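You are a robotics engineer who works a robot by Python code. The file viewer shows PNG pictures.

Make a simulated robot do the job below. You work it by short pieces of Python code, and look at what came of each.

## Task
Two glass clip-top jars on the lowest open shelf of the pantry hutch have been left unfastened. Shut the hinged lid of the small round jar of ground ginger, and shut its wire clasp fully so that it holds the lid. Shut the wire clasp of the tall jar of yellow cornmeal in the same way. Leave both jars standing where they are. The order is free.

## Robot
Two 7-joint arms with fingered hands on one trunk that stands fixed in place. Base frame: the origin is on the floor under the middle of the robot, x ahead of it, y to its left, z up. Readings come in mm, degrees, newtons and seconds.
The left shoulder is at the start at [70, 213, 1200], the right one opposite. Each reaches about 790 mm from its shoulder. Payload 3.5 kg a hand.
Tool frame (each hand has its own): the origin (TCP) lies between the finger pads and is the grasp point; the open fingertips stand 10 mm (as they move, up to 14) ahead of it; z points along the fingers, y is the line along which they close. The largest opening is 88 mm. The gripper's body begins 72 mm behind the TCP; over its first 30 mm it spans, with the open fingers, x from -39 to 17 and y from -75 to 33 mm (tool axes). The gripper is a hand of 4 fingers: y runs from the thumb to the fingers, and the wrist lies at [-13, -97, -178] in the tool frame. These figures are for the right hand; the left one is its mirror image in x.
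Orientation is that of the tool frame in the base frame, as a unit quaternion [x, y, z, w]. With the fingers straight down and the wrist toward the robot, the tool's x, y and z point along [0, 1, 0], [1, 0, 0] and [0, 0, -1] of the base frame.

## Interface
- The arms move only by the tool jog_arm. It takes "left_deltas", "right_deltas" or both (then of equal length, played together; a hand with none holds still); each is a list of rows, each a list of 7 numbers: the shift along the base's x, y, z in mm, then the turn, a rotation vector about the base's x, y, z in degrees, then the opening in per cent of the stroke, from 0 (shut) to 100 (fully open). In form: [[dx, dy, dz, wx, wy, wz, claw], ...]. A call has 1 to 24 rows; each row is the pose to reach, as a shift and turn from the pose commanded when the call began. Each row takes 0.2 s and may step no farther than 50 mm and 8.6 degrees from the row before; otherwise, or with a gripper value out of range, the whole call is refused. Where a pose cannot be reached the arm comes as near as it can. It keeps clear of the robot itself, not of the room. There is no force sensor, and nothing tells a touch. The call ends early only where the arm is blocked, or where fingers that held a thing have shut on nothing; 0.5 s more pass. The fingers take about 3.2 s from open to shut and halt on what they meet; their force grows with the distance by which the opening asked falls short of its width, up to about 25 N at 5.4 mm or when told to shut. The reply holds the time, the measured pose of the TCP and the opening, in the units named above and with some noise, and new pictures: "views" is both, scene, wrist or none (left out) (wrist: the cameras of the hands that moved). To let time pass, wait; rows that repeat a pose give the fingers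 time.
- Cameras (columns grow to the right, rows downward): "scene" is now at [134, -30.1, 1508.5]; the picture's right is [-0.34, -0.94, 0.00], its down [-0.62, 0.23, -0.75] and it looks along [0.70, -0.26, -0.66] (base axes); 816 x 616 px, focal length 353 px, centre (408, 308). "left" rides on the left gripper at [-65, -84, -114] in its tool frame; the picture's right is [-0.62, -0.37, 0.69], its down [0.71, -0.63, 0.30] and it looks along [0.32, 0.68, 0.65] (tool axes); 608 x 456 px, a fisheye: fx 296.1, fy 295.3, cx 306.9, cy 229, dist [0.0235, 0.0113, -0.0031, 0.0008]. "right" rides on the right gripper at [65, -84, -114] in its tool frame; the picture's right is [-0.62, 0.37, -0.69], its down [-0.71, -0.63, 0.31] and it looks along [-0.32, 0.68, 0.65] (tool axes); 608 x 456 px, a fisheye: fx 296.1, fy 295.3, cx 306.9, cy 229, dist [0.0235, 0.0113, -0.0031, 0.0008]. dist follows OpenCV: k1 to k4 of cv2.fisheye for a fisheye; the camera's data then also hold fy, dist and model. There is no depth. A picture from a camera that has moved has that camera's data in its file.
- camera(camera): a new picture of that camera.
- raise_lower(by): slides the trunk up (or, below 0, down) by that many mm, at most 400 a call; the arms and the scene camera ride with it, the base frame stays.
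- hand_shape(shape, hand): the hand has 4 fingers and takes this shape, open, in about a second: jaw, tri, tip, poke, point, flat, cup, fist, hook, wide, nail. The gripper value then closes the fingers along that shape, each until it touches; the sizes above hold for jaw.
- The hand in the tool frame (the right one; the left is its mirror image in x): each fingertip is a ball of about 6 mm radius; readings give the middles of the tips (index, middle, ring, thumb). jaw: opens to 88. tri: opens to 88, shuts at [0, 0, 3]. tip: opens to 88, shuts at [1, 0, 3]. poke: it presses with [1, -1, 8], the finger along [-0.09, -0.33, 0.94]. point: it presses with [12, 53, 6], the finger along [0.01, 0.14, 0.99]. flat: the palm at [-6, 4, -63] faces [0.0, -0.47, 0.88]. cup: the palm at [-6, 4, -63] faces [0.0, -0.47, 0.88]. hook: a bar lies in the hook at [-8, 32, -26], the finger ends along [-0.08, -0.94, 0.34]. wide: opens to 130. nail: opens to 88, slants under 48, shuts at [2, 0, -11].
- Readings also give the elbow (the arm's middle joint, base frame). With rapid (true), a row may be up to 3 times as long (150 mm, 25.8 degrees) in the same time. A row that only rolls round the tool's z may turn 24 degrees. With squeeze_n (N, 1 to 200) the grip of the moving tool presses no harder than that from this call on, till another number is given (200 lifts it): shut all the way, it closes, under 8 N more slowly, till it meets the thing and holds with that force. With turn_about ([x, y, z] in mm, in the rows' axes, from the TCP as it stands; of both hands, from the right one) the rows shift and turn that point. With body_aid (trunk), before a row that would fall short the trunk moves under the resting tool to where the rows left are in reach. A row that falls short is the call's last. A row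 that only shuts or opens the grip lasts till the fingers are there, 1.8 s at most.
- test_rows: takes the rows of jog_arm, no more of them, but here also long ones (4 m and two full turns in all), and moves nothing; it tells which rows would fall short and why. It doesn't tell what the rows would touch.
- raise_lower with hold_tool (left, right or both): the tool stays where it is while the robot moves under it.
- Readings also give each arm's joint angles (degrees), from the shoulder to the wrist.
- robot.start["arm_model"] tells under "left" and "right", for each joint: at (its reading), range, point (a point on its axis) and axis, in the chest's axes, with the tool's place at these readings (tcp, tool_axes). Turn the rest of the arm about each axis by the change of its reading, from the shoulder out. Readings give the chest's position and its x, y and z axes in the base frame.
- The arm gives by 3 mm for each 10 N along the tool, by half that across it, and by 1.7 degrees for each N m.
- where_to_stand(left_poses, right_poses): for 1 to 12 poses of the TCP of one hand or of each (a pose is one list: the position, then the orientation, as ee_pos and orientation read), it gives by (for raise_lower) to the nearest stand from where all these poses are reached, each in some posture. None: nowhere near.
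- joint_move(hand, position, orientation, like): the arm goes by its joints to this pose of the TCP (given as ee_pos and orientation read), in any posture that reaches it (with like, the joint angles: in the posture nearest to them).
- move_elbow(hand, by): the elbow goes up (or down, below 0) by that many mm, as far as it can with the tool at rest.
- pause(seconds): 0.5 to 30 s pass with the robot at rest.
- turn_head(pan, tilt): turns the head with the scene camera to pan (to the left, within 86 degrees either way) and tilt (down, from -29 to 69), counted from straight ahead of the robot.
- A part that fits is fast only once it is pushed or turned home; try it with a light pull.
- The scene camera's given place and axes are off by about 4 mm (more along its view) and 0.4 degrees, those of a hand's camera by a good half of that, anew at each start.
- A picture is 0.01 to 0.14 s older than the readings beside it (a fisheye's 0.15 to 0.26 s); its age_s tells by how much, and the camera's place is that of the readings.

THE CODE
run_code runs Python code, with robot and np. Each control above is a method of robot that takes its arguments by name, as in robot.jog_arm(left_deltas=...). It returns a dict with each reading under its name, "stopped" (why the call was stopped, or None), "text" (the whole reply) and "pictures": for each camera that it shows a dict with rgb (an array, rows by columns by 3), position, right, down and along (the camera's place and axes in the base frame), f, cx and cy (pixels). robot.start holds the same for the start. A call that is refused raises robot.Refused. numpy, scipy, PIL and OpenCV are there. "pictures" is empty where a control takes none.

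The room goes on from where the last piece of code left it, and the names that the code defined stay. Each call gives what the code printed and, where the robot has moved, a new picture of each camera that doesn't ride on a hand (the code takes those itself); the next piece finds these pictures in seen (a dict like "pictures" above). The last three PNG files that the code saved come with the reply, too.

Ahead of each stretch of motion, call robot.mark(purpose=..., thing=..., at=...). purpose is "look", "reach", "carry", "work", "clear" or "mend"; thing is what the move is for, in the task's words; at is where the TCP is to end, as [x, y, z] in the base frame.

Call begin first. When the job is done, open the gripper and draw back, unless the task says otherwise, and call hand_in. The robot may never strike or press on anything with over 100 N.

Request:
begin()

```text
The code runs in /workdir/runs/start0.
time_s: 0.0
left_ee_pos: [549.2, 79.0, 1167.0]
left_orientation: [0.708, 0.707, -0.001, -0.001]
left_width: 87.8
left_shape: jaw
left_fingertips: [[-5.1, 48.3, 1.4], [8.7, 49.6, 3.4], [22.5, 50.1, 0.2], [0.2, -49.5, 1.3]]
left_joint angles: [148.3, 11.0, 46.3, 96.6, 48.8, -16.5, -6.4]
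left_elbow: [240.4, 252.4, 1438.6]
right_ee_pos: [407.7, -388.4, 1135.3]
right_orientation: [0.707, 0.707, -0.001, -0.001]
right_width: 87.9
right_shape: jaw
right_fingertips: [[5.7, 48.4, 2.2], [-9.1, 50.2, 2.8], [-22.7, 49.6, 0.1], [-0.4, -49.8, 0.9]]
right_joint angles: [154.1, -8.1, -65.8, 123.0, -59.1, -12.1, -22.4]
right_elbow: [208.4, -194.9, 1460.2]
trunk travel left (down, up): [-763.0, 77.0]
chest position: [4.0, -1.1, 1199.6]
chest axes: [[1.0, -0.0002, -0.0028], [0.0002, 1.0, 0.0006], [0.0028, -0.0006, 1.0]]
head pan, tilt: [-20.1, 41.4]
at 0 s; pictures: scene
```

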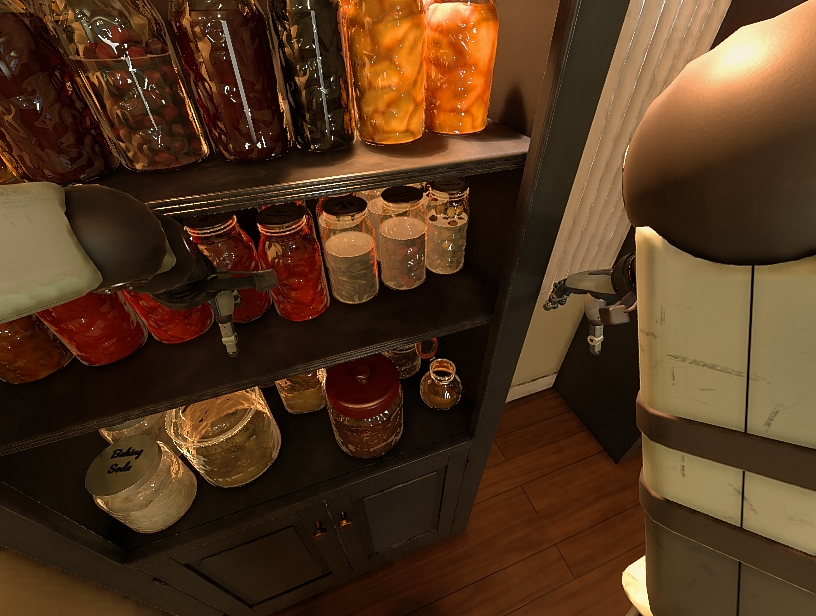

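```python
print(robot.start.keys())
for k,v in robot.start.items():
    if k not in('pictures',): print(k, v)
from PIL import Image
import cv2
for c in ['scene','left','right']:
    r=robot.camera(camera=c)
    p=r['pictures'][c]
    print({k:v for k,v in p.items() if k!='rgb'})
    im=Image.fromarray(p['rgb'])
    if c=='scene': im=im.resize((im.width*2,im.height*2),Image.LANCZOS)
    im.save(c+'.png')
```

```text
dict_keys(['stopped', 'text', 'time_s', 'left_ee_pos', 'left_orientation', 'left_width', 'left_shape', 'left_fingertips', 'left_joint angles', 'left_elbow', 'right_ee_pos', 'right_orientation', 'right_width', 'right_shape', 'right_fingertips', 'right_joint angles', 'right_elbow', 'trunk travel left (down, up)', 'chest position', 'chest axes', 'head pan, tilt', 'pictures', 'arm_model'])
stopped None
text time_s: 0.0
left_ee_pos: [549.2, 79.0, 1167.0]
left_orientation: [0.708, 0.707, -0.001, -0.001]
left_width: 87.8
left_shape: jaw
left_fingertips: [[-5.1, 48.3, 1.4], [8.7, 49.6, 3.4], [22.5, 50.1, 0.2], [0.2, -49.5, 1.3]]
left_joint angles: [148.3, 11.0, 46.3, 96.6, 48.8, -16.5, -6.4]
left_elbow: [240.4, 252.4, 1438.6]
right_ee_pos: [407.7, -388.4, 1135.3]
right_orientation: [0.707, 0.707, -0.001, -0.001]
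right_width: 87.9
right_shape: jaw
right_fingertips: [[5.7, 48.4, 2.2], [-9.1, 50.2, 2.8], [-22.7, 49.6, 0.1], [-0.4, -49.8, 0.9]]
right_joint angles: [154.1, -8.1, -65.8, 123.0, -59.1, -12.1, -22.4]
right_elbow: [208.4, -194.9, 1460.2]
trunk travel left (down, up): [-763.0, 77.0]
chest position: [4.0, -1.1, 1199.6]
chest axes: [[1.0, -0.0002, -0.0028], [0.0002, 1.0, 0.0006], [0.0028, -0.0006, 1.0]]
head pan, tilt: [-20.1, 41.4]
time_s 0.0
left_ee_pos [549.2, 79.0, 1167.0]
left_orientation [0.708, 0.707, -0.001, -0.001]
left_width 87.8
left_shape jaw
left_fingertips [[-5.1, 48.3, 1.4], [8.7, 49.6, 3.4], [22.5, 50.1, 0.2], [0.2, -49.5, 1.3]]
left_joint angles [148.3, 11.0, 46.3, 96.6, 48.8, -16.5, -6.4]
left_elbow [240.4, 252.4, 1438.6]
right_ee_pos [407.7, -388.4, 1135.3]
right_orientation [0.707, 0.707, -0.001, -0.001]
right_width 87.9
right_shape jaw
right_fingertips [[5.7, 48.4, 2.2], [-9.1, 50.2, 2.8], [-22.7, 49.6, 0.1], [-0.4, -49.8, 0.9]]
right_joint angles [154.1, -8.1, -65.8, 123.0, -59.1, -12.1, -22.4]
right_elbow [208.4, -194.9, 1460.2]
trunk travel left (down, up) [-763.0, 77.0]
chest position [4.0, -1.1, 1199.6]
chest axes [[1.0, -0.0002, -0.0028], [0.0002, 1.0, 0.0006], [0.0028, -0.0006, 1.0]]
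head pan, tilt [-20.1, 41.4]
arm_model {'left': {'at': [148.32, 10.98, 46.33, 96.61, 48.84, -16.54, -6.45], 'range': [[-66.0, 170.0], [-23.0, 147.0], [-147.0, 147.0], [2.0, 144.0], [-84.0, 84.0], [-115.0, 115.0], [-172.0, 172.0]], 'point': [[66.7, 146.1, 0.3], [66.7, 213.6, 0.2], [112.1, 230.5, 74.3], [237.3, 249.5, 240.1], [386.5, 91.4, 188.4], [444.8, 93.7, 145.7], [478.1, 93.6, 101.9]], 'axis': [[0.0, -1.0, 0.0006], [-0.8525, 0.0003, 0.5228], [-0.5132, -0.1911, -0.8367], [0.5478, 0.6776, -0.4907], [0.5859, 0.108, 0.8031], [0.0891, -0.9937, 0.0686], [-0.6054, 0.0006, 0.7959]], 'slides': [False, False, False, False, False, False, False], 'tcp': [542.4, 80.9, -31.7], 'tool_axes': [[0.0003, 1.0, -0.0006], [1.0, -0.0003, 0.0045], [0.0045, -0.0006, -1.0]]}, 'right': {'at': [154.06, -8.14, -65.78, 123.02, -59.09, -12.05, -22.43], 'range': [[-66.0, 170.0], [-23.0, 147.0], [-147.0, 147.0], [2.0, 144.0], [-84.0, 84.0], [-115.0, 115.0], [-172.0, 172.0]], 'point': [[66.7, -144.7, 0.4], [66.7, -212.1, 0.5], [104.8, -199.6, 79.4], [206.1, -196.3, 261.7], [250.3, -392.0, 163.3], [304.2, -397.8, 115.5], [337.5, -397.9, 71.7]], 'axis': [[0.0, -1.0, 0.0006], [0.9005, -0.0003, -0.435], [0.4306, 0.1422, 0.8913], [0.7959, 0.4058, -0.4492], [-0.5929, 0.3727, -0.7138], [-0.304, -0.9244, -0.2302], [0.6055, -0.0009, -0.7959]], 'slides': [False, False, False, False, False, False, False], 'tcp': [401.9, -385.4, -61.9], 'tool_axes': [[0.0004, 1.0, -0.0008], [1.0, -0.0004, 0.0046], [0.0046, -0.0008, -1.0]]}}
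{'position': array([ 134. ,  -30.1, 1508.5]), 'right': array([-3.430e-01, -9.393e-01,  4.000e-04]), 'down': array([-0.6237,  0.2275, -0.7478]), 'along': array([ 0.7024, -0.2568, -0.6639]), 'f': 352.7, 'cx': 408.0, 'cy': 308.0, 'age_s': 0.044}
{'position': array([ 466.1,   14.5, 1279. ]), 'right': array([-0.3691, -0.6182, -0.694 ]), 'down': array([-0.63  ,  0.7154, -0.3022]), 'along': array([ 0.6832,  0.3258, -0.6535]), 'f': 296.1, 'cx': 306.9, 'cy': 229.0, 'fy': 295.3, 'dist': array([ 0.0235,  0.0113, -0.0031,  0.0008]), 'model': 'fisheye', 'age_s': 0.207}
{'position': array([ 324.9, -323.3, 1249.9]), 'right': array([ 0.3676, -0.6212,  0.6921]), 'down': array([-0.6304, -0.7136, -0.3057]), 'along': array([ 0.6837, -0.3239, -0.654 ]), 'f': 296.1, 'cx': 306.9, 'cy': 229.0, 'fy': 295.3, 'dist': array([ 0.0235,  0.0113, -0.0031,  0.0008]), 'model': 'fisheye', 'age_s': 0.218}
at 0 s; pictures: scene.png, left.png, right.png
```

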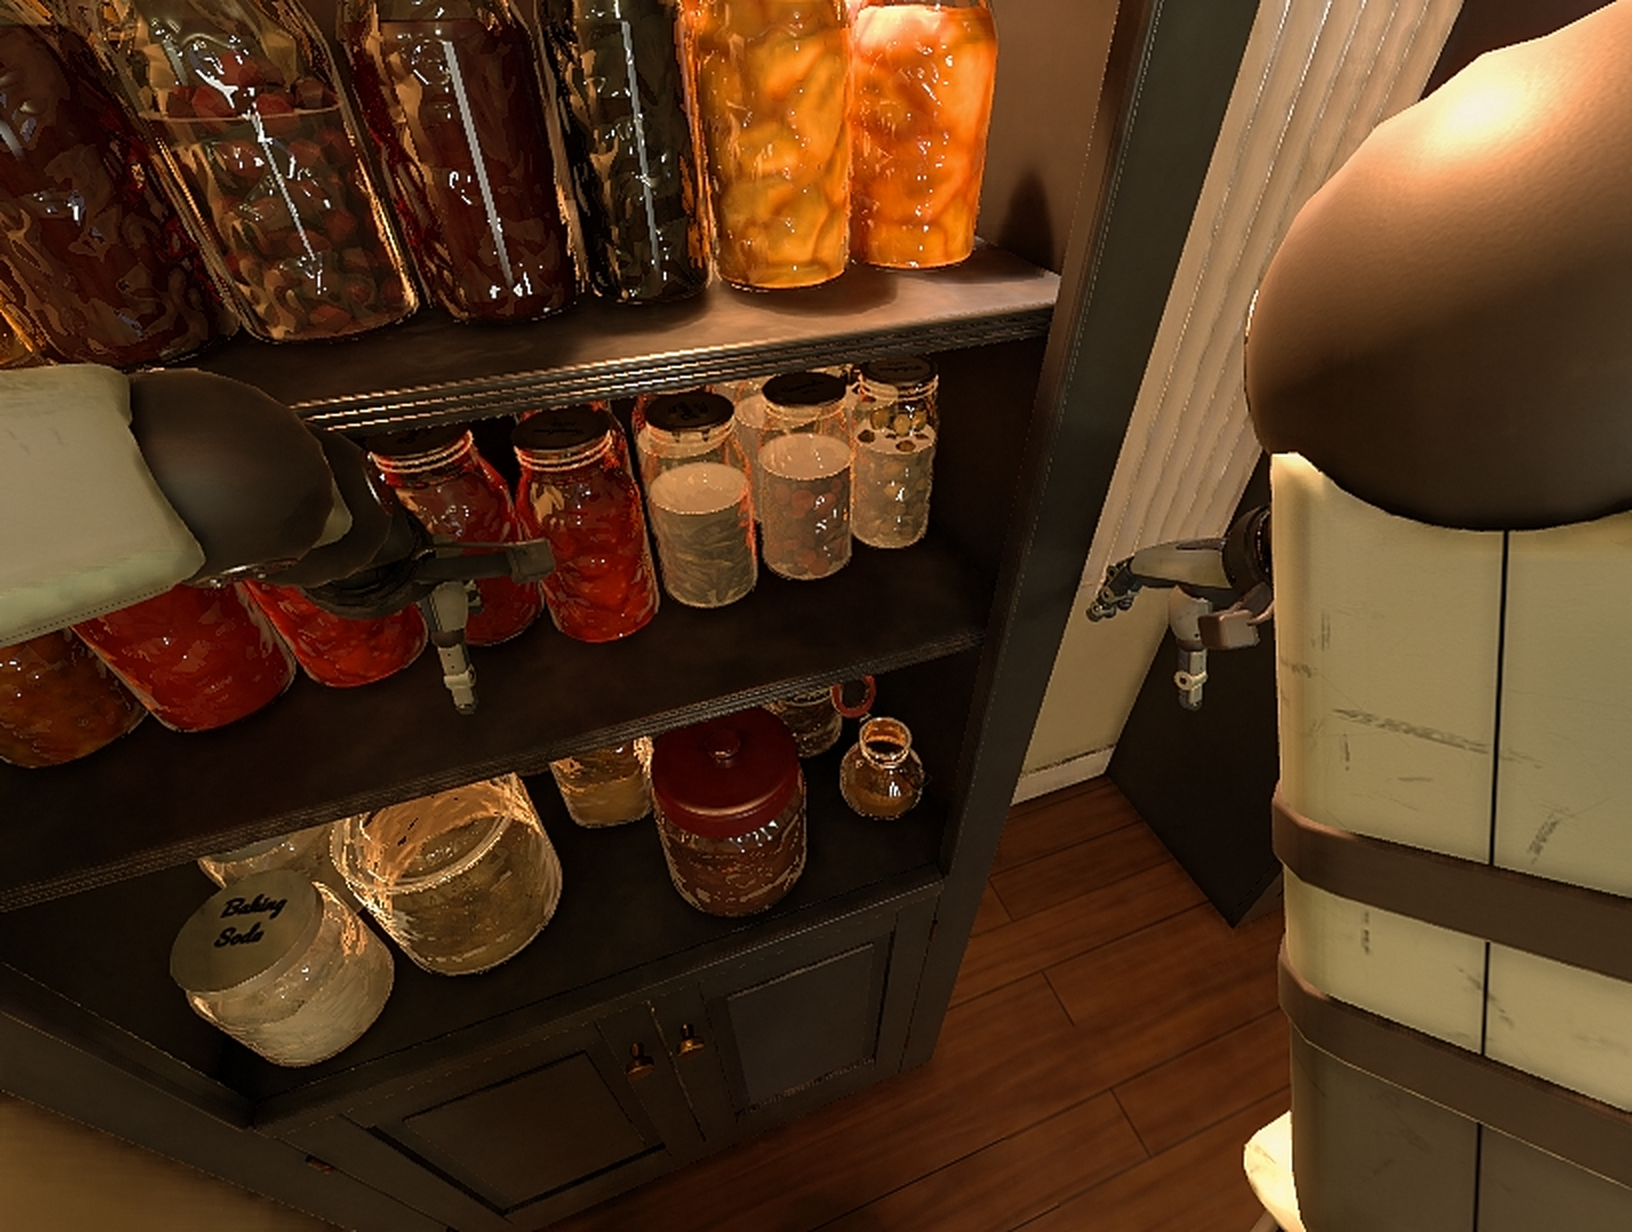

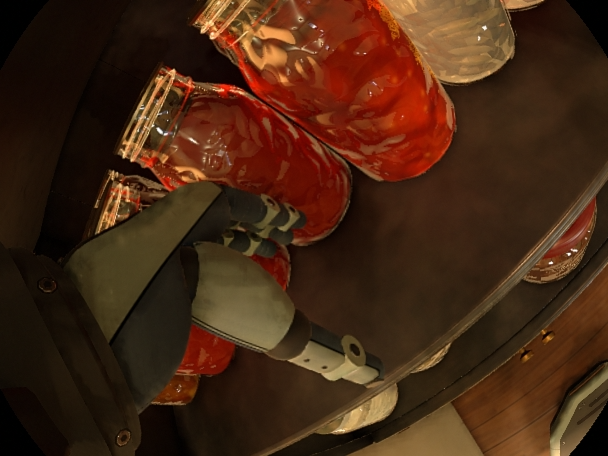

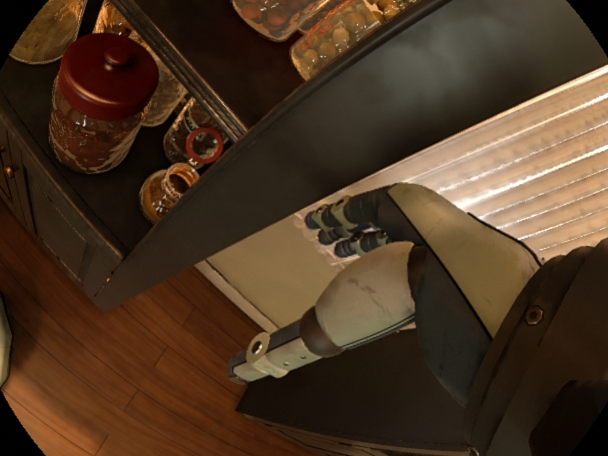

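```python
from scipy.spatial.transform import Rotation as R
from scipy.optimize import least_squares
from PIL import ImageDraw
np.set_printoptions(precision=2,suppress=True,linewidth=160)
def ray(p,u,v):
    if p.get('model')=='fisheye':
        K=np.array([[p['f'],0,p['cx']],[0,p['fy'],p['cy']],[0,0,1]])
        x=(u-p['cx'])/p['f'];y=(v-p['cy'])/p['fy']
        td=np.hypot(x,y);t=td;k=p['dist']
        for _ in range(20): t=td/(1+k[0]*t**2+k[1]*t**4+k[2]*t**6+k[3]*t**8)
        s=np.sin(t)/td if td>1e-9 else 1
        d=x*s*p['right']+y*s*p['down']+np.cos(t)*p['along']
    else:
        d=(u-p['cx'])/p['f']*p['right']+(v-p['cy'])/p['f']*p['down']+p['along']
    return np.array(p['position'],float),d/np.linalg.norm(d)
def proj(p,X):
    X=np.array(X,float)-p['position']
    x=X@p['right'];y=X@p['down'];z=X@p['along']
    if p.get('model')=='fisheye':
        r=np.hypot(x,y);t=np.arctan2(r,z);k=p['dist']
        td=t*(1+k[0]*t**2+k[1]*t**4+k[2]*t**6+k[3]*t**8)
        s=td/np.maximum(r,1e-9)
        return np.stack([p['cx']+p['f']*x*s,p['cy']+p['fy']*y*s],-1)
    return np.stack([p['cx']+p['f']*x/z,p['cy']+p['f']*y/z],-1)
def tri(*obs):
    A=np.zeros((3,3));b=np.zeros(3);rs=[]
    for p,u,v in obs:
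        o,d=ray(p,u,v);M=np.eye(3)-np.outer(d,d);A+=M;b+=M@o;rs.append((o,M))
    X=np.linalg.solve(A,b)
    return X,[round(float(np.linalg.norm(M@(X-o))),1) for o,M in rs]
def onplane(p,u,v,ax,val):
    o,d=ray(p,u,v);return o+d*(val-o[ax])/d[ax]
def crop(p,box,s,name,gamma=1.0,grid=True,pts=None):
    a=p['rgb'].astype(float)/255
    a=(a**gamma*255).astype(np.uint8)
    x0,y0,x1,y1=box
    im=Image.fromarray(a).crop(box).resize(((x1-x0)*s,(y1-y0)*s),Image.BICUBIC)
    d=ImageDraw.Draw(im)
    if grid:
        st=10 if s>=6 else (20 if s>=3 else 50)
        for x in range((x0//st+1)*st,x1,st):
            X=(x-x0+.5)*s;d.line([(X,0),(X,6)],fill=(0,255,255));d.text((X-8,7),str(x),fill=(0,255,255))
        for y in range((y0//st+1)*st,y1,st):
            Y=(y-y0+.5)*s;d.line([(0,Y),(6,Y)],fill=(0,255,255));d.text((8,Y-5),str(y),fill=(0,255,255))
    if pts is not None:
        for X in pts:
            u,v=proj(p,X);u=(u-x0+.5)*s;v=(v-y0+.5)*s
            d.ellipse([u-1.5,v-1.5,u+1.5,v+1.5],fill=(0,255,0))
    im.save(name)
def snap(c): return robot.camera(camera=c)['pictures'][c]
S0=snap('scene');L0=snap('left');R0=snap('right')
print('red knob',tri((S0,362,371),(R0,117,57)))
print('ginger mouth',tri((S0,442,369),(R0,181,181)))
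print('ginger lid',tri((S0,427,346),(R0,204,145)))
print('door knob',tri((S0,345,522),(L0,548,337),(R0,10,171)))
print('shelf corner',tri((S0,471,438),(R0,127,254)))
print('shelf2 corner',tri((S0,493,313),(R0,247,129)))
crop(S0,(260,300,520,480),6,'a.png',0.7)
crop(R0,(0,0,300,320),4,'b.png',0.7)
```

```text
red knob (array([585.88, -96.62, 943.01]), [0.9, 0.9])
ginger mouth (array([ 601.56, -286.95,  846.71]), [0.7, 0.7])
ginger lid (array([ 653.85, -268.18,  883.42]), [1.6, 1.6])
door knob (array([454.79,  13.69, 585.33]), [4.1, 2.3, 2.6])
shelf corner (array([ 481.7 , -309.89,  733.36]), [8.0, 8.0])
shelf2 corner (array([ 491.37, -311.15, 1112.41]), [1.1, 1.1])
at 0 s; pictures: a.png, b.png
```

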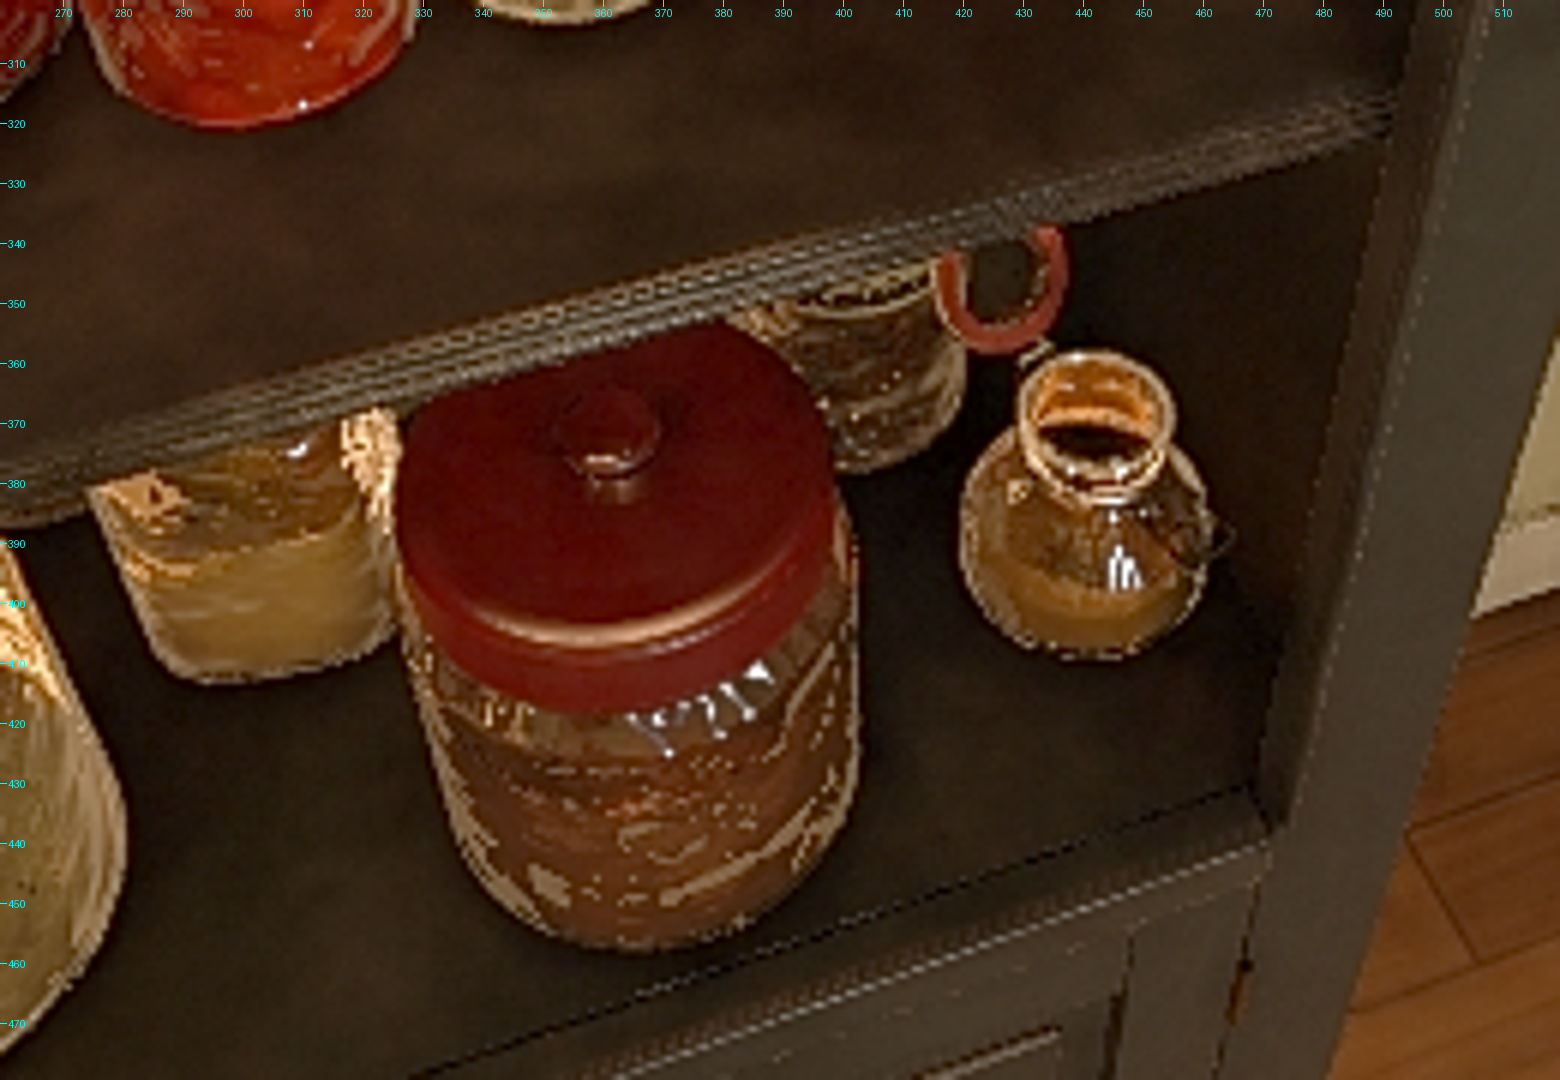

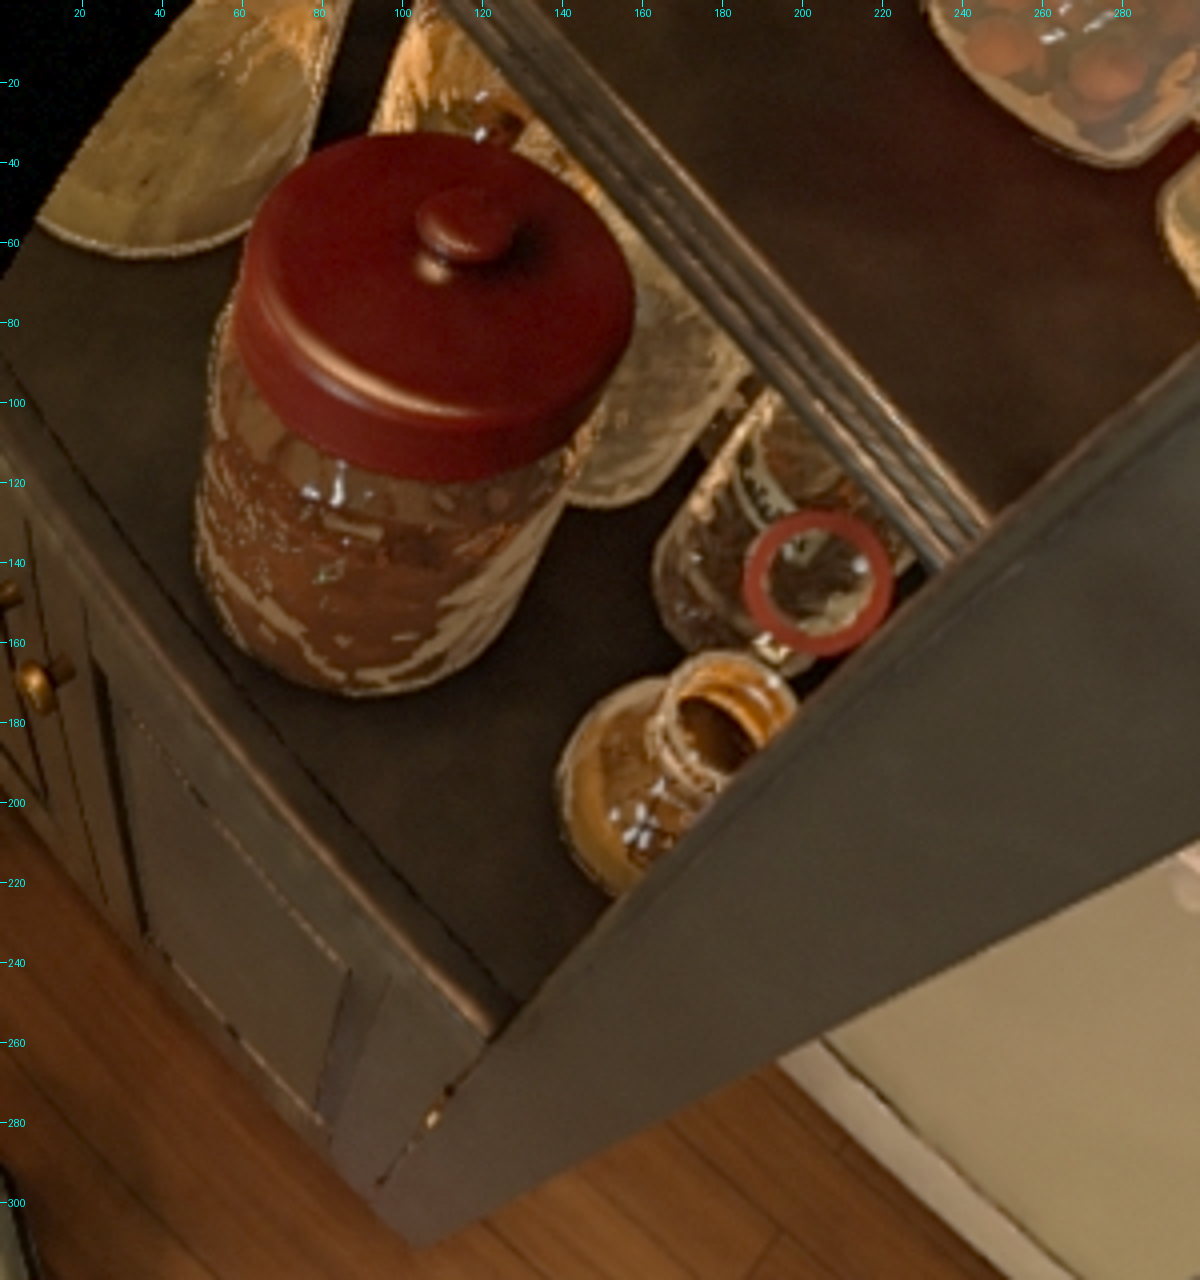

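```python
def line_tri(ax,*obs):
    # line parallel to axis ax, obs (p,u,v); returns other two coords
    idx=[i for i in range(3) if i!=ax];A=[];b=[]
    for p,u,v in obs:
        o,d=ray(p,u,v);o=o[idx];d=d[idx];d/=np.linalg.norm(d);n=np.array([-d[1],d[0]]);A.append(n);b.append(n@o)
    A=np.array(A);b=np.array(b);x=np.linalg.lstsq(A,b,rcond=None)[0]
    return x,A@x-b
print('low front edge',line_tri(1,(S0,470,440),(S0,365,479),(R0,122,259),(R0,2,113)))
print('stile inner front',line_tri(2,(S0,475,436),(S0,506,305),(R0,122,260),(R0,247,130)))
print('stile outer front',line_tri(2,(S0,484,478),(S0,518,352),(R0,105,311),(R0,299,211)))
print('shelf2 top edge',line_tri(1,(S0,492,313),(S0,262,376),(R0,247,130),(R0,125,0),(L0,604,178),(L0,400,375)))
print('shelf2 bottom edge',line_tri(1,(S0,490,322),(S0,262,387),(R0,237,143),(R0,110,0)))
print('left corner',onplane(S0,127,562,2,735))
print('shelf3 top edge',onplane(S0,528,152,0,492),onplane(S0,526,168,0,492))
AM=robot.start['arm_model']
def fk(hand,q,chest=None):
    m=AM[hand];Rm=np.eye(3);t=np.zeros(3);pts=[]
    for i in range(7):
        a=np.array(m['axis'][i]);a=a/np.linalg.norm(a);p=np.array(m['point'][i])
        pts.append(Rm@p+t)
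        Ri=R.from_rotvec(a*np.radians(q[i]-m['at'][i])).as_matrix()
        t=Rm@(p-Ri@p)+t;Rm=Rm@Ri
    P=Rm@np.array(m['tcp'])+t;M=Rm@np.array(m['tool_axes']).T
    c=np.array(chest) if chest is not None else np.zeros(3)
    return P+c,M,np.array(pts)+c
st=robot.start
for h in['left','right']:
    print(fk(h,st[h+'_joint angles'],st['chest position']))
```

```text
low front edge (array([491.48, 680.56]), array([-0.98,  1.03, -0.94,  0.9 ]))
stile inner front (array([ 463.68, -311.52]), array([ 1.17, -1.24, -1.79,  1.84]))
stile outer front (array([ 459.98, -368.53]), array([ 6.23, -7.1 , -3.63,  4.49]))
shelf2 top edge (array([ 499.41, 1101.89]), array([-2.59,  0.83, -1.37,  2.91,  0.95, -0.68]))
shelf2 bottom edge (array([ 474.98, 1109.44]), array([-2.33,  2.14, -0.41,  0.6 ]))
left corner [472.6  391.38 735.  ]
shelf3 top edge [ 492.   -311.41 1370.13] [ 492.   -313.58 1351.22]
(array([ 546.66,   79.91, 1167.83]), array([[-0.,  1.,  0.],
       [ 1.,  0., -0.],
       [-0.,  0., -1.]]), array([[  70.7 ,  145.  , 1199.9 ],
       [  70.7 ,  212.5 , 1199.8 ],
       [ 116.12,  229.43, 1273.88],
       [ 241.39,  248.51, 1439.62],
       [ 390.68,   90.51, 1387.89],
       [ 448.97,   92.8 , 1345.18],
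       [ 482.29,   92.68, 1301.39]]))
(array([ 405.79, -386.61, 1137.89]), array([[ 0.,  1.,  0.],
       [ 1., -0.,  0.],
       [ 0.,  0., -1.]]), array([[  70.7 , -145.8 , 1200.  ],
       [  70.7 , -213.2 , 1200.1 ],
       [ 108.75, -200.76, 1279.03],
       [ 209.91, -197.61, 1461.41],
       [ 254.11, -393.31, 1363.01],
       [ 308.06, -399.11, 1315.26],
       [ 341.36, -399.19, 1271.47]]))
at 0 s; pictures: none, as the robot has not moved
```

```python
from scipy.spatial.transform import Slerp
ST=dict(robot.start)
CMD={h:(np.array(ST[h+'_ee_pos'],float),R.from_quat(ST[h+'_orientation'])) for h in['left','right']}
GR={'left':100,'right':100}
R_DOWN=R.from_matrix(np.array([[0,1,0],[1,0,0],[0,0,-1]]).T)
def upd(r,show=True):
    global ST
    ST.update({k:v for k,v in r.items() if k not in('pictures',)})
    if show:
        print('stopped:',r.get('stopped'))
        for k in r:
            if k in('time_s','chest position') or k.endswith(('ee_pos','orientation','width','angles','elbow')): print(' ',k,r[k])
    return r
def sync(h=None):
    for k in([h] if h else ['left','right']): CMD[k]=(np.array(ST[k+'_ee_pos'],float),R.from_quat(ST[k+'_orientation']))
def path(h,wps,step=35,astep=7):
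    # wps: (pos,rot,grip[,step])
    p,r=CMD[h];g=GR[h];out=[]
    for w in wps:
        p2=np.array(w[0],float) if w[0] is not None else p; r2=w[1] if w[1] is not None else r; g2=w[2] if len(w)>2 and w[2] is not None else g
        s=w[3] if len(w)>3 else step
        n=max(1,int(np.ceil(max(np.linalg.norm(p2-p)/s,np.degrees((r2*r.inv()).magnitude())/astep)-1e-6)))
        rv=(r2*r.inv()).as_rotvec()
        for i in range(1,n+1):
            t=i/n;out.append((p+(p2-p)*t,R.from_rotvec(rv*t)*r,g+(g2-g)*t))
        p,r,g=p2,r2,g2
    return out
def rows(h,poses):
    p0,r0=CMD[h]
    return [[*map(float,(p-p0)),*map(float,np.degrees((r*r0.inv()).as_rotvec())),float(g)] for p,r,g in poses]
def mk(left,right):
    d={};ps={'left':left,'right':right};n=max(len(v) for v in ps.values() if v)
    for h,v in ps.items():
        if v: d[h+'_deltas']=rows(h,v+[v[-1]]*(n-len(v)))
    return d
def test(left=None,right=None):
    r=robot.test_rows(**mk(left,right));print(r['text']);return r
def go(left=None,right=None,show=True,**kw):
    r=robot.jog_arm(**mk(left,right),**kw);upd(r,show)
    for h,v in(('left',left),('right',right)):
        if v:
            CMD[h]=(v[-1][0].copy(),v[-1][1]);GR[h]=v[-1][2]
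            e=np.array(r[h+'_ee_pos'])-v[-1][0]
            print(h,'err',e,'ang',np.degrees((R.from_quat(r[h+'_orientation'])*v[-1][1].inv()).as_rotvec()))
    if r['stopped']: print(r['text'])
    return r
def ori(pitch,yaw=0,roll=0):
    # roll about the forearm axis, then pitch up from fingers-down, then yaw
    return R.from_euler('z',yaw,degrees=True)*R.from_euler('y',-pitch,degrees=True)*R_DOWN*R.from_rotvec(np.radians(roll)*np.array([0,.6055,.7959]))
pl=path('left',[((440,110,1175),ori(12),100),((370,170,1175),ori(35,-10),100)])
pr=path('right',[((380,-380,1140),ori(10),100,15),((370,-290,1175),ori(35,10),100,20)])
print(len(pl),len(pr))
test(pl,pr)
print(onplane(S0,300,413,2,700),onplane(S0,441,409,2,700),onplane(S0,441,409,2,730))
```

```text
8 7
left hand would fall short: row 6, 7, 8 (row 6: joint 4 at its end (1 is at the shoulder); short by 20.0 mm and 5.0 degrees; the last pose is in reach with the trunk moved by -150.0 mm; with body_aid the robot looks for a place from which the rows are in reach)
right hand would fall short: row 5, 6, 7, 8 (row 5: joint 4, 5 at its end (1 is at the shoulder); short by 22.0 mm and 6.0 degrees; the last pose is in reach with the trunk moved by -100.0 mm; with body_aid the robot looks for a place from which the rows are in reach)
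left fingertips at the last pose, as now bent (base frame): [[408.0, 159.0, 1201.0], [412.0, 173.0, 1200.0], [413.0, 187.0, 1203.0], [329.0, 178.0, 1144.0]]
right fingertips at the last pose, as now bent (base frame): [[409.0, -276.0, 1202.0], [413.0, -289.0, 1202.0], [413.0, -303.0, 1205.0], [330.0, -295.0, 1146.0]]
[700.95  59.76 700.  ] [ 586.78 -287.51  700.  ] [ 569.98 -277.96  730.  ]
at 0 s; pictures: scene
```

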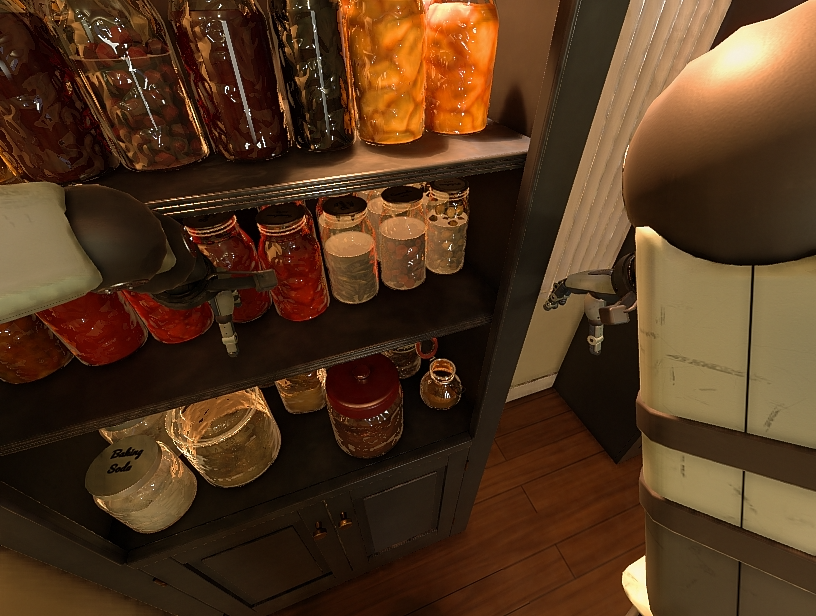

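```python
pl=path('left',[((410,140,1165),ori(12),100),((380,190,1135),ori(22,-10),100,20)])
pr=path('right',[((382,-375,1132),ori(10),100,8),((380,-330,1115),ori(22,5),100,15)])
print(len(pl),len(pr))
t=test(pl,pr)
```

```text
9 8
left hand would fall short: row 6, 7, 8, 9 (row 6: joint 4 at its end (1 is at the shoulder); short by 12.0 mm and 2.0 degrees; the last pose is in reach with the trunk moved by -150.0 mm; with body_aid the robot looks for a place from which the rows are in reach)
right hand would fall short: row 7, 8, 9 (row 7: joint 4 at its end (1 is at the shoulder); short by 10.0 mm and 3.0 degrees; the last pose is in reach with the trunk moved by -100.0 mm; with body_aid the robot looks for a place from which the rows are in reach)
left fingertips at the last pose, as now bent (base frame): [[423.0, 178.0, 1151.0], [427.0, 192.0, 1150.0], [428.0, 206.0, 1153.0], [333.0, 199.0, 1114.0]]
right fingertips at the last pose, as now bent (base frame): [[425.0, -319.0, 1133.0], [427.0, -333.0, 1132.0], [427.0, -347.0, 1135.0], [333.0, -332.0, 1096.0]]
at 0 s; pictures: scene
```

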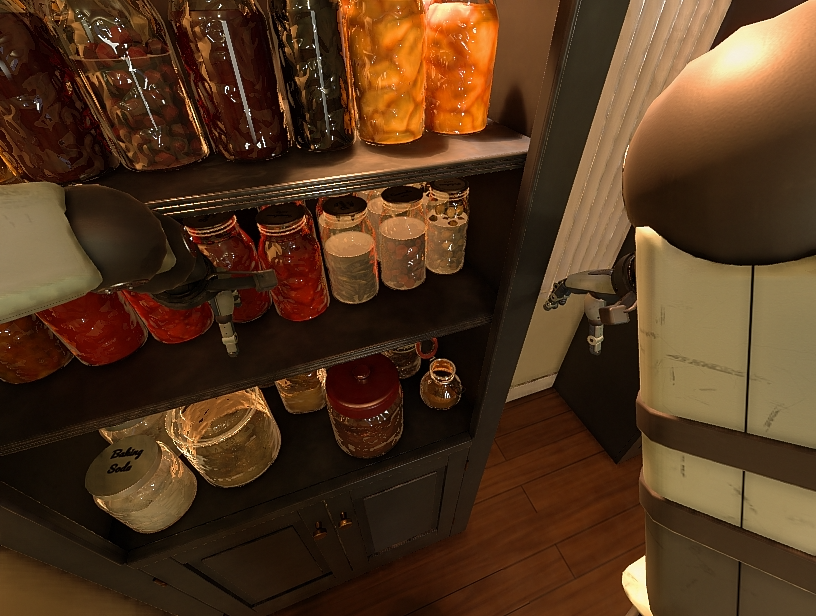

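```python
pl=path('left',[((420,150,1170),ori(12,-18),100),((375,220,1170),ori(25,-35),100,25)])
pr=path('right',[((380,-375,1140),ori(10,8),100,8),((375,-330,1165),ori(25,22),100,13)])
print(len(pl),len(pr))
t=test(pl,pr)
print(t.keys())
if 'fall short:' not in t['text']:
    robot.mark(purpose='reach',thing='lowest open shelf of the pantry hutch',at=[375,220,790])
    r=go(pl,pr,views='wrist')
    L1=r['pictures']['left'];R1=r['pictures']['right']
    crop(L1,(0,0,608,456),2,'a.png',.7);crop(R1,(0,0,608,456),2,'b.png',.7)
```

```text
9 8
left hand would fall short: row 7, 8, 9 (row 7: joint 4 at its end (1 is at the shoulder); short by 11.0 mm and 3.0 degrees; the last pose is in reach with the trunk moved by -50.0 mm; with body_aid the robot looks for a place from which the rows are in reach)
left fingertips at the last pose, as now bent (base frame): [[408.0, 191.0, 1188.0], [417.0, 202.0, 1188.0], [424.0, 214.0, 1190.0], [337.0, 247.0, 1147.0]]
right fingertips at the last pose, as now bent (base frame): [[414.0, -306.0, 1185.0], [421.0, -319.0, 1184.0], [425.0, -332.0, 1187.0], [333.0, -344.0, 1144.0]]
dict_keys(['stopped', 'text', 'left hand would fall short', 'left fingertips at the last pose, as now bent (base frame)', 'right fingertips at the last pose, as now bent (base frame)', 'pictures'])
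at 0 s; pictures: scene
```

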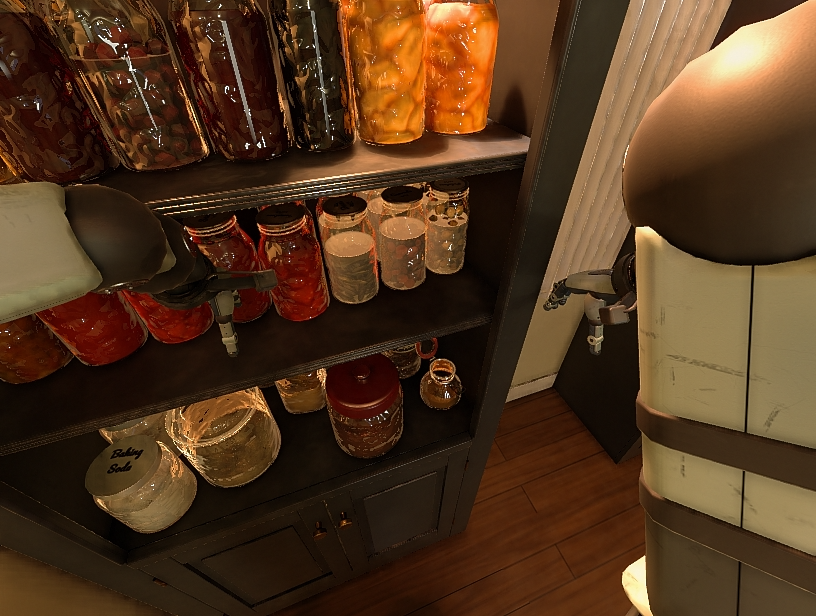

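```python
pl=path('left',[((425,170,1172),ori(12,-20),100),((385,255,1180),ori(25,-38),100,28)])
t=test(pl,pr)
if 'fall short:' not in t['text']:
    robot.mark(purpose='reach',thing='lowest open shelf of the pantry hutch',at=[385,255,800])
    r=go(pl,pr,views='wrist')
    L1=r['pictures']['left'];R1=r['pictures']['right']
    crop(L1,(0,0,608,456),2,'a.png',.7);crop(R1,(0,0,608,456),2,'b.png',.7)
```

```text
every row is in reach
left fingertips at the last pose, as now bent (base frame): [[416.0, 224.0, 1198.0], [426.0, 235.0, 1198.0], [433.0, 247.0, 1200.0], [348.0, 284.0, 1157.0]]
right fingertips at the last pose, as now bent (base frame): [[414.0, -306.0, 1185.0], [421.0, -319.0, 1184.0], [425.0, -332.0, 1187.0], [333.0, -344.0, 1144.0]]
stopped: stopped in row 6 (left hand): the arm was blocked; the commanded pose is now the measured one
  time_s 1.7
  left_ee_pos [436.4, 157.3, 1172.1]
  left_orientation [0.807, 0.582, 0.06, 0.076]
  left_width 87.6
  left_joint angles [161.1, 50.0, 52.2, 134.6, 53.0, -1.0, -23.8]
  left_elbow [155.1, 422.4, 1390.5]
  right_ee_pos [379.6, -367.2, 1143.4]
  right_orientation [0.64, 0.762, 0.079, 0.065]
  right_width 87.6
  right_joint angles [160.3, -2.9, -71.2, 133.6, -68.4, -8.9, -44.0]
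  right_elbow [177.4, -222.6, 1475.8]
  chest position [0.9, -3.5, 1200.6]
left err [ 51.4 -97.7  -7.9] ang [ 7.02 12.08 19.61]
right err [  4.6 -37.2 -21.6] ang [ -3.54  12.8  -11.97]
time_s: 1.7
left_ee_pos: [436.4, 157.3, 1172.1]
left_orientation: [0.807, 0.582, 0.06, 0.076]
left_width: 87.6
left_shape: jaw
left_fingertips: [[-5.1, 48.3, 1.4], [8.7, 49.6, 3.4], [22.5, 50.1, 0.2], [0.2, -49.5, 1.3]]
left_joint angles: [161.1, 50.0, 52.2, 134.6, 53.0, -1.0, -23.8]
left_elbow: [155.1, 422.4, 1390.5]
right_ee_pos: [379.6, -367.2, 1143.4]
right_orientation: [0.64, 0.762, 0.079, 0.065]
right_width: 87.6
right_shape: jaw
right_fingertips: [[5.7, 48.4, 2.2], [-9.1, 50.2, 2.8], [-22.7, 49.6, 0.1], [-0.4, -49.8, 0.9]]
right_joint angles: [160.3, -2.9, -71.2, 133.6, -68.4, -8.9, -44.0]
right_elbow: [177.4, -222.6, 1475.8]
left joints allow a turn about the tool's z of: [190.0, -150.0]
right joints allow a turn about the tool's z of: [30.0, -180.0]
trunk travel left (down, up): [-764.0, 76.0]
chest position: [0.9, -3.5, 1200.6]
chest axes: [[1.0, 0.0004, -0.0008], [-0.0004, 1.0, 0.0029], [0.0008, -0.0029, 1.0]]
head pan, tilt: [-20.1, 41.4]
stopped in row 6 (left hand): the arm was blocked; the commanded pose is now the measured one
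at 2 s; pictures: scene, a.png, b.png
```

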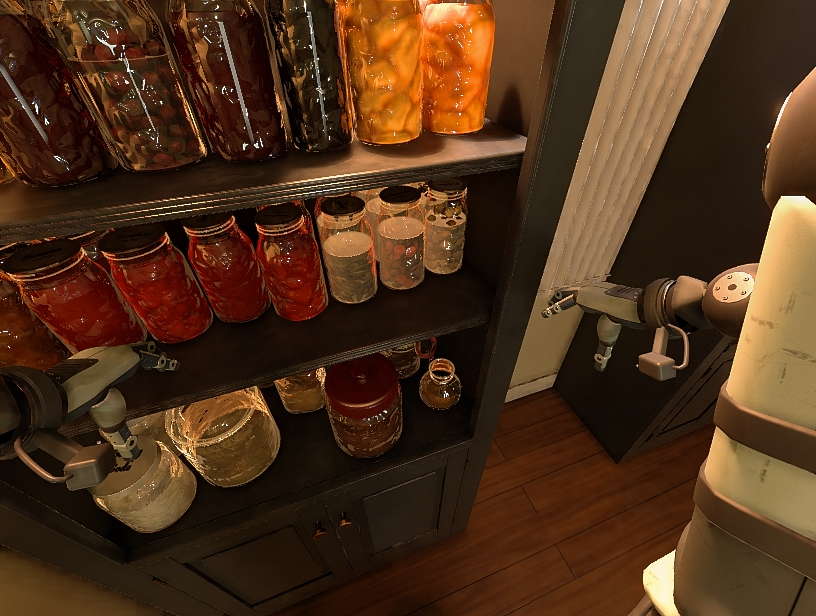

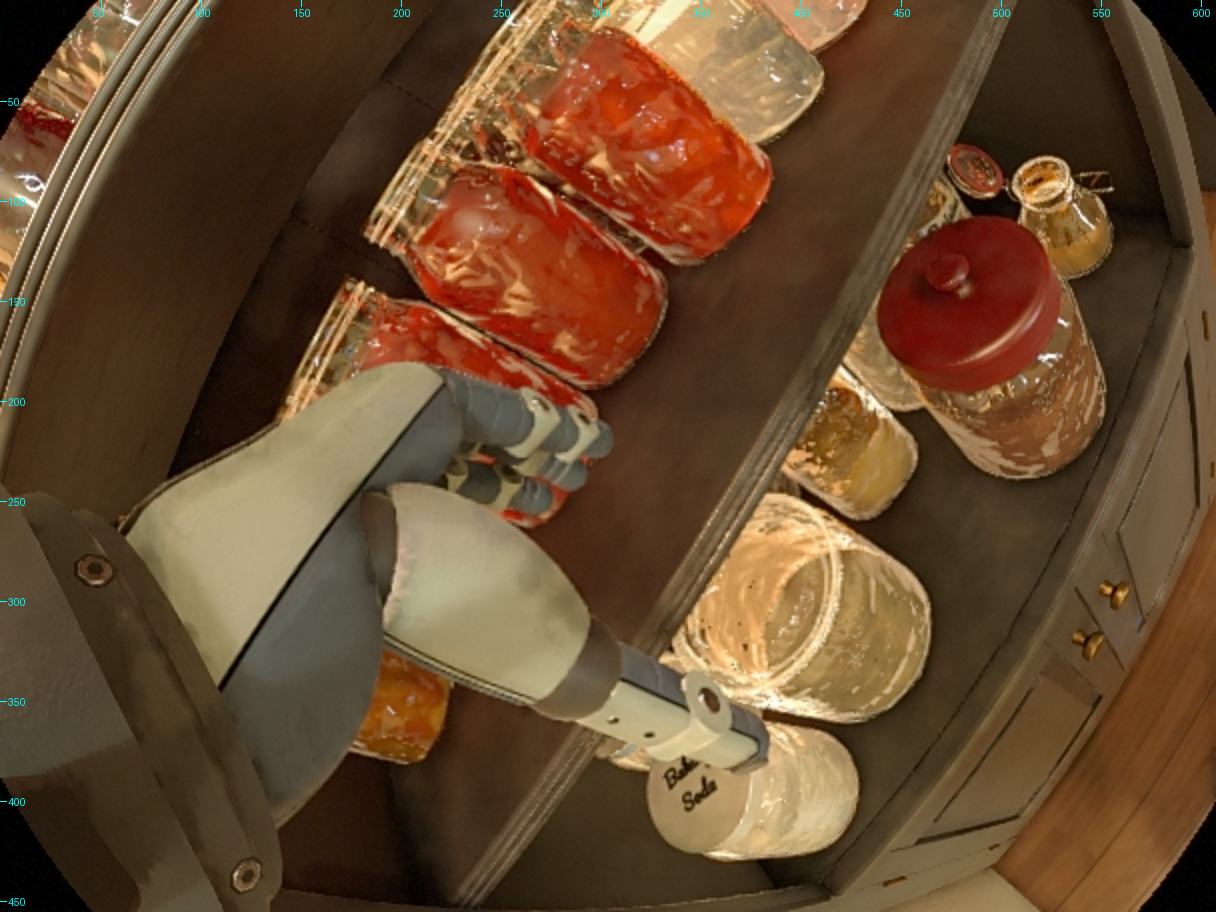

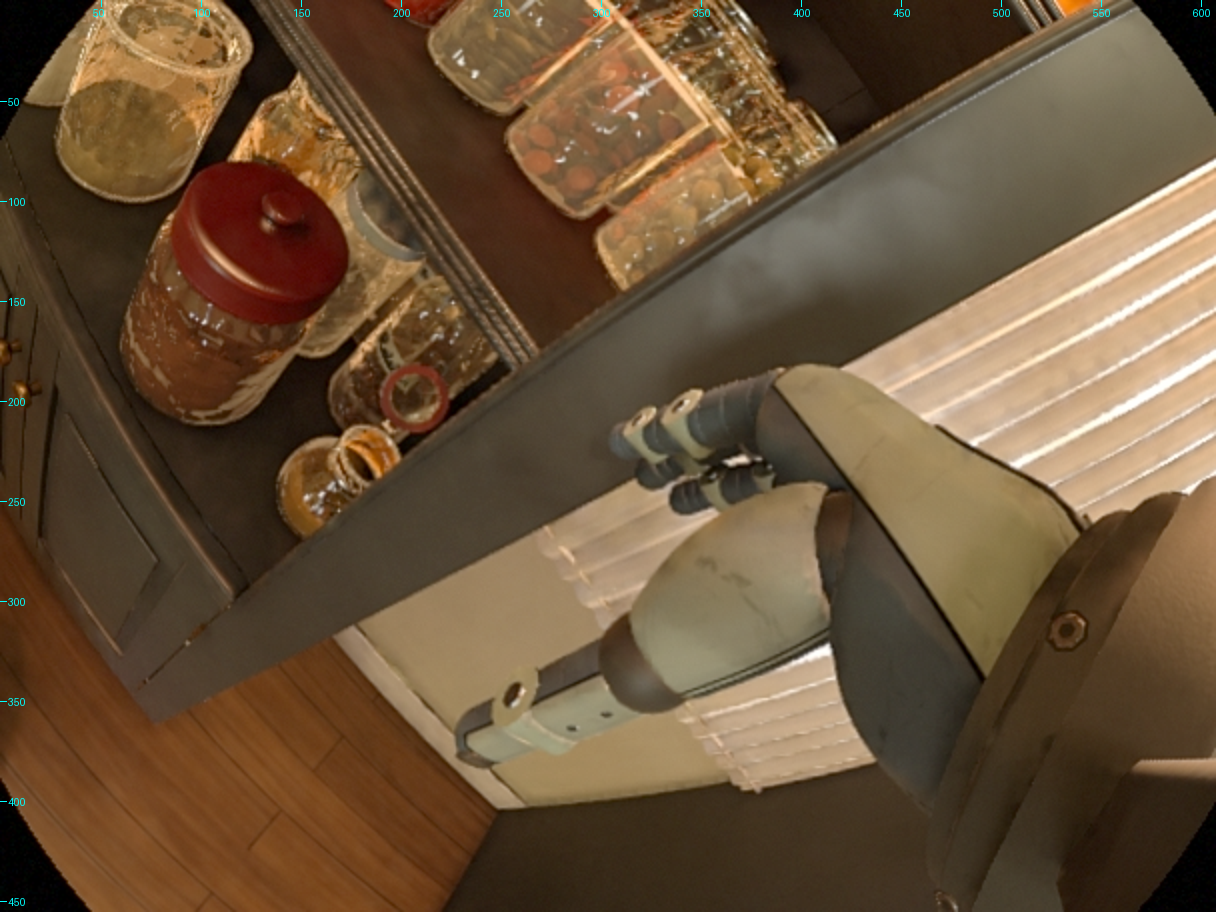

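```python
sync()
print(onplane(L1,497,434,2,0),onplane(L1,530,454,2,0),onplane(L0,455,405,2,0),onplane(L0,484,454,2,0))
robot.mark(purpose='look',thing='wall beside the left elbow',at=ST['left_ee_pos'])
r=upd(robot.turn_head(pan=55,tilt=35))
S1=r['pictures']['scene']
crop(S1,(0,0,816,616),2,'a.png',.7)
```

```text
[475.95 478.93   0.  ] [322.92 454.58   0.  ] [458.39 475.86   0.  ] [211.97 482.78   0.  ]
stopped: None
  time_s 3.5
  left_ee_pos [436.6, 157.2, 1172.1]
  left_orientation [0.807, 0.582, 0.059, 0.075]
  left_width 87.6
  left_joint angles [161.0, 49.9, 52.2, 134.5, 53.0, -1.0, -23.7]
  left_elbow [154.4, 424.3, 1393.2]
  right_ee_pos [380.0, -367.4, 1143.4]
  right_orientation [0.641, 0.761, 0.08, 0.064]
  right_width 87.6
  right_joint angles [160.2, -2.8, -71.1, 133.5, -68.4, -8.8, -43.9]
  right_elbow [178.8, -228.5, 1475.0]
  chest position [0.8, -3.0, 1200.8]
at 4 s; pictures: scene, a.png
```

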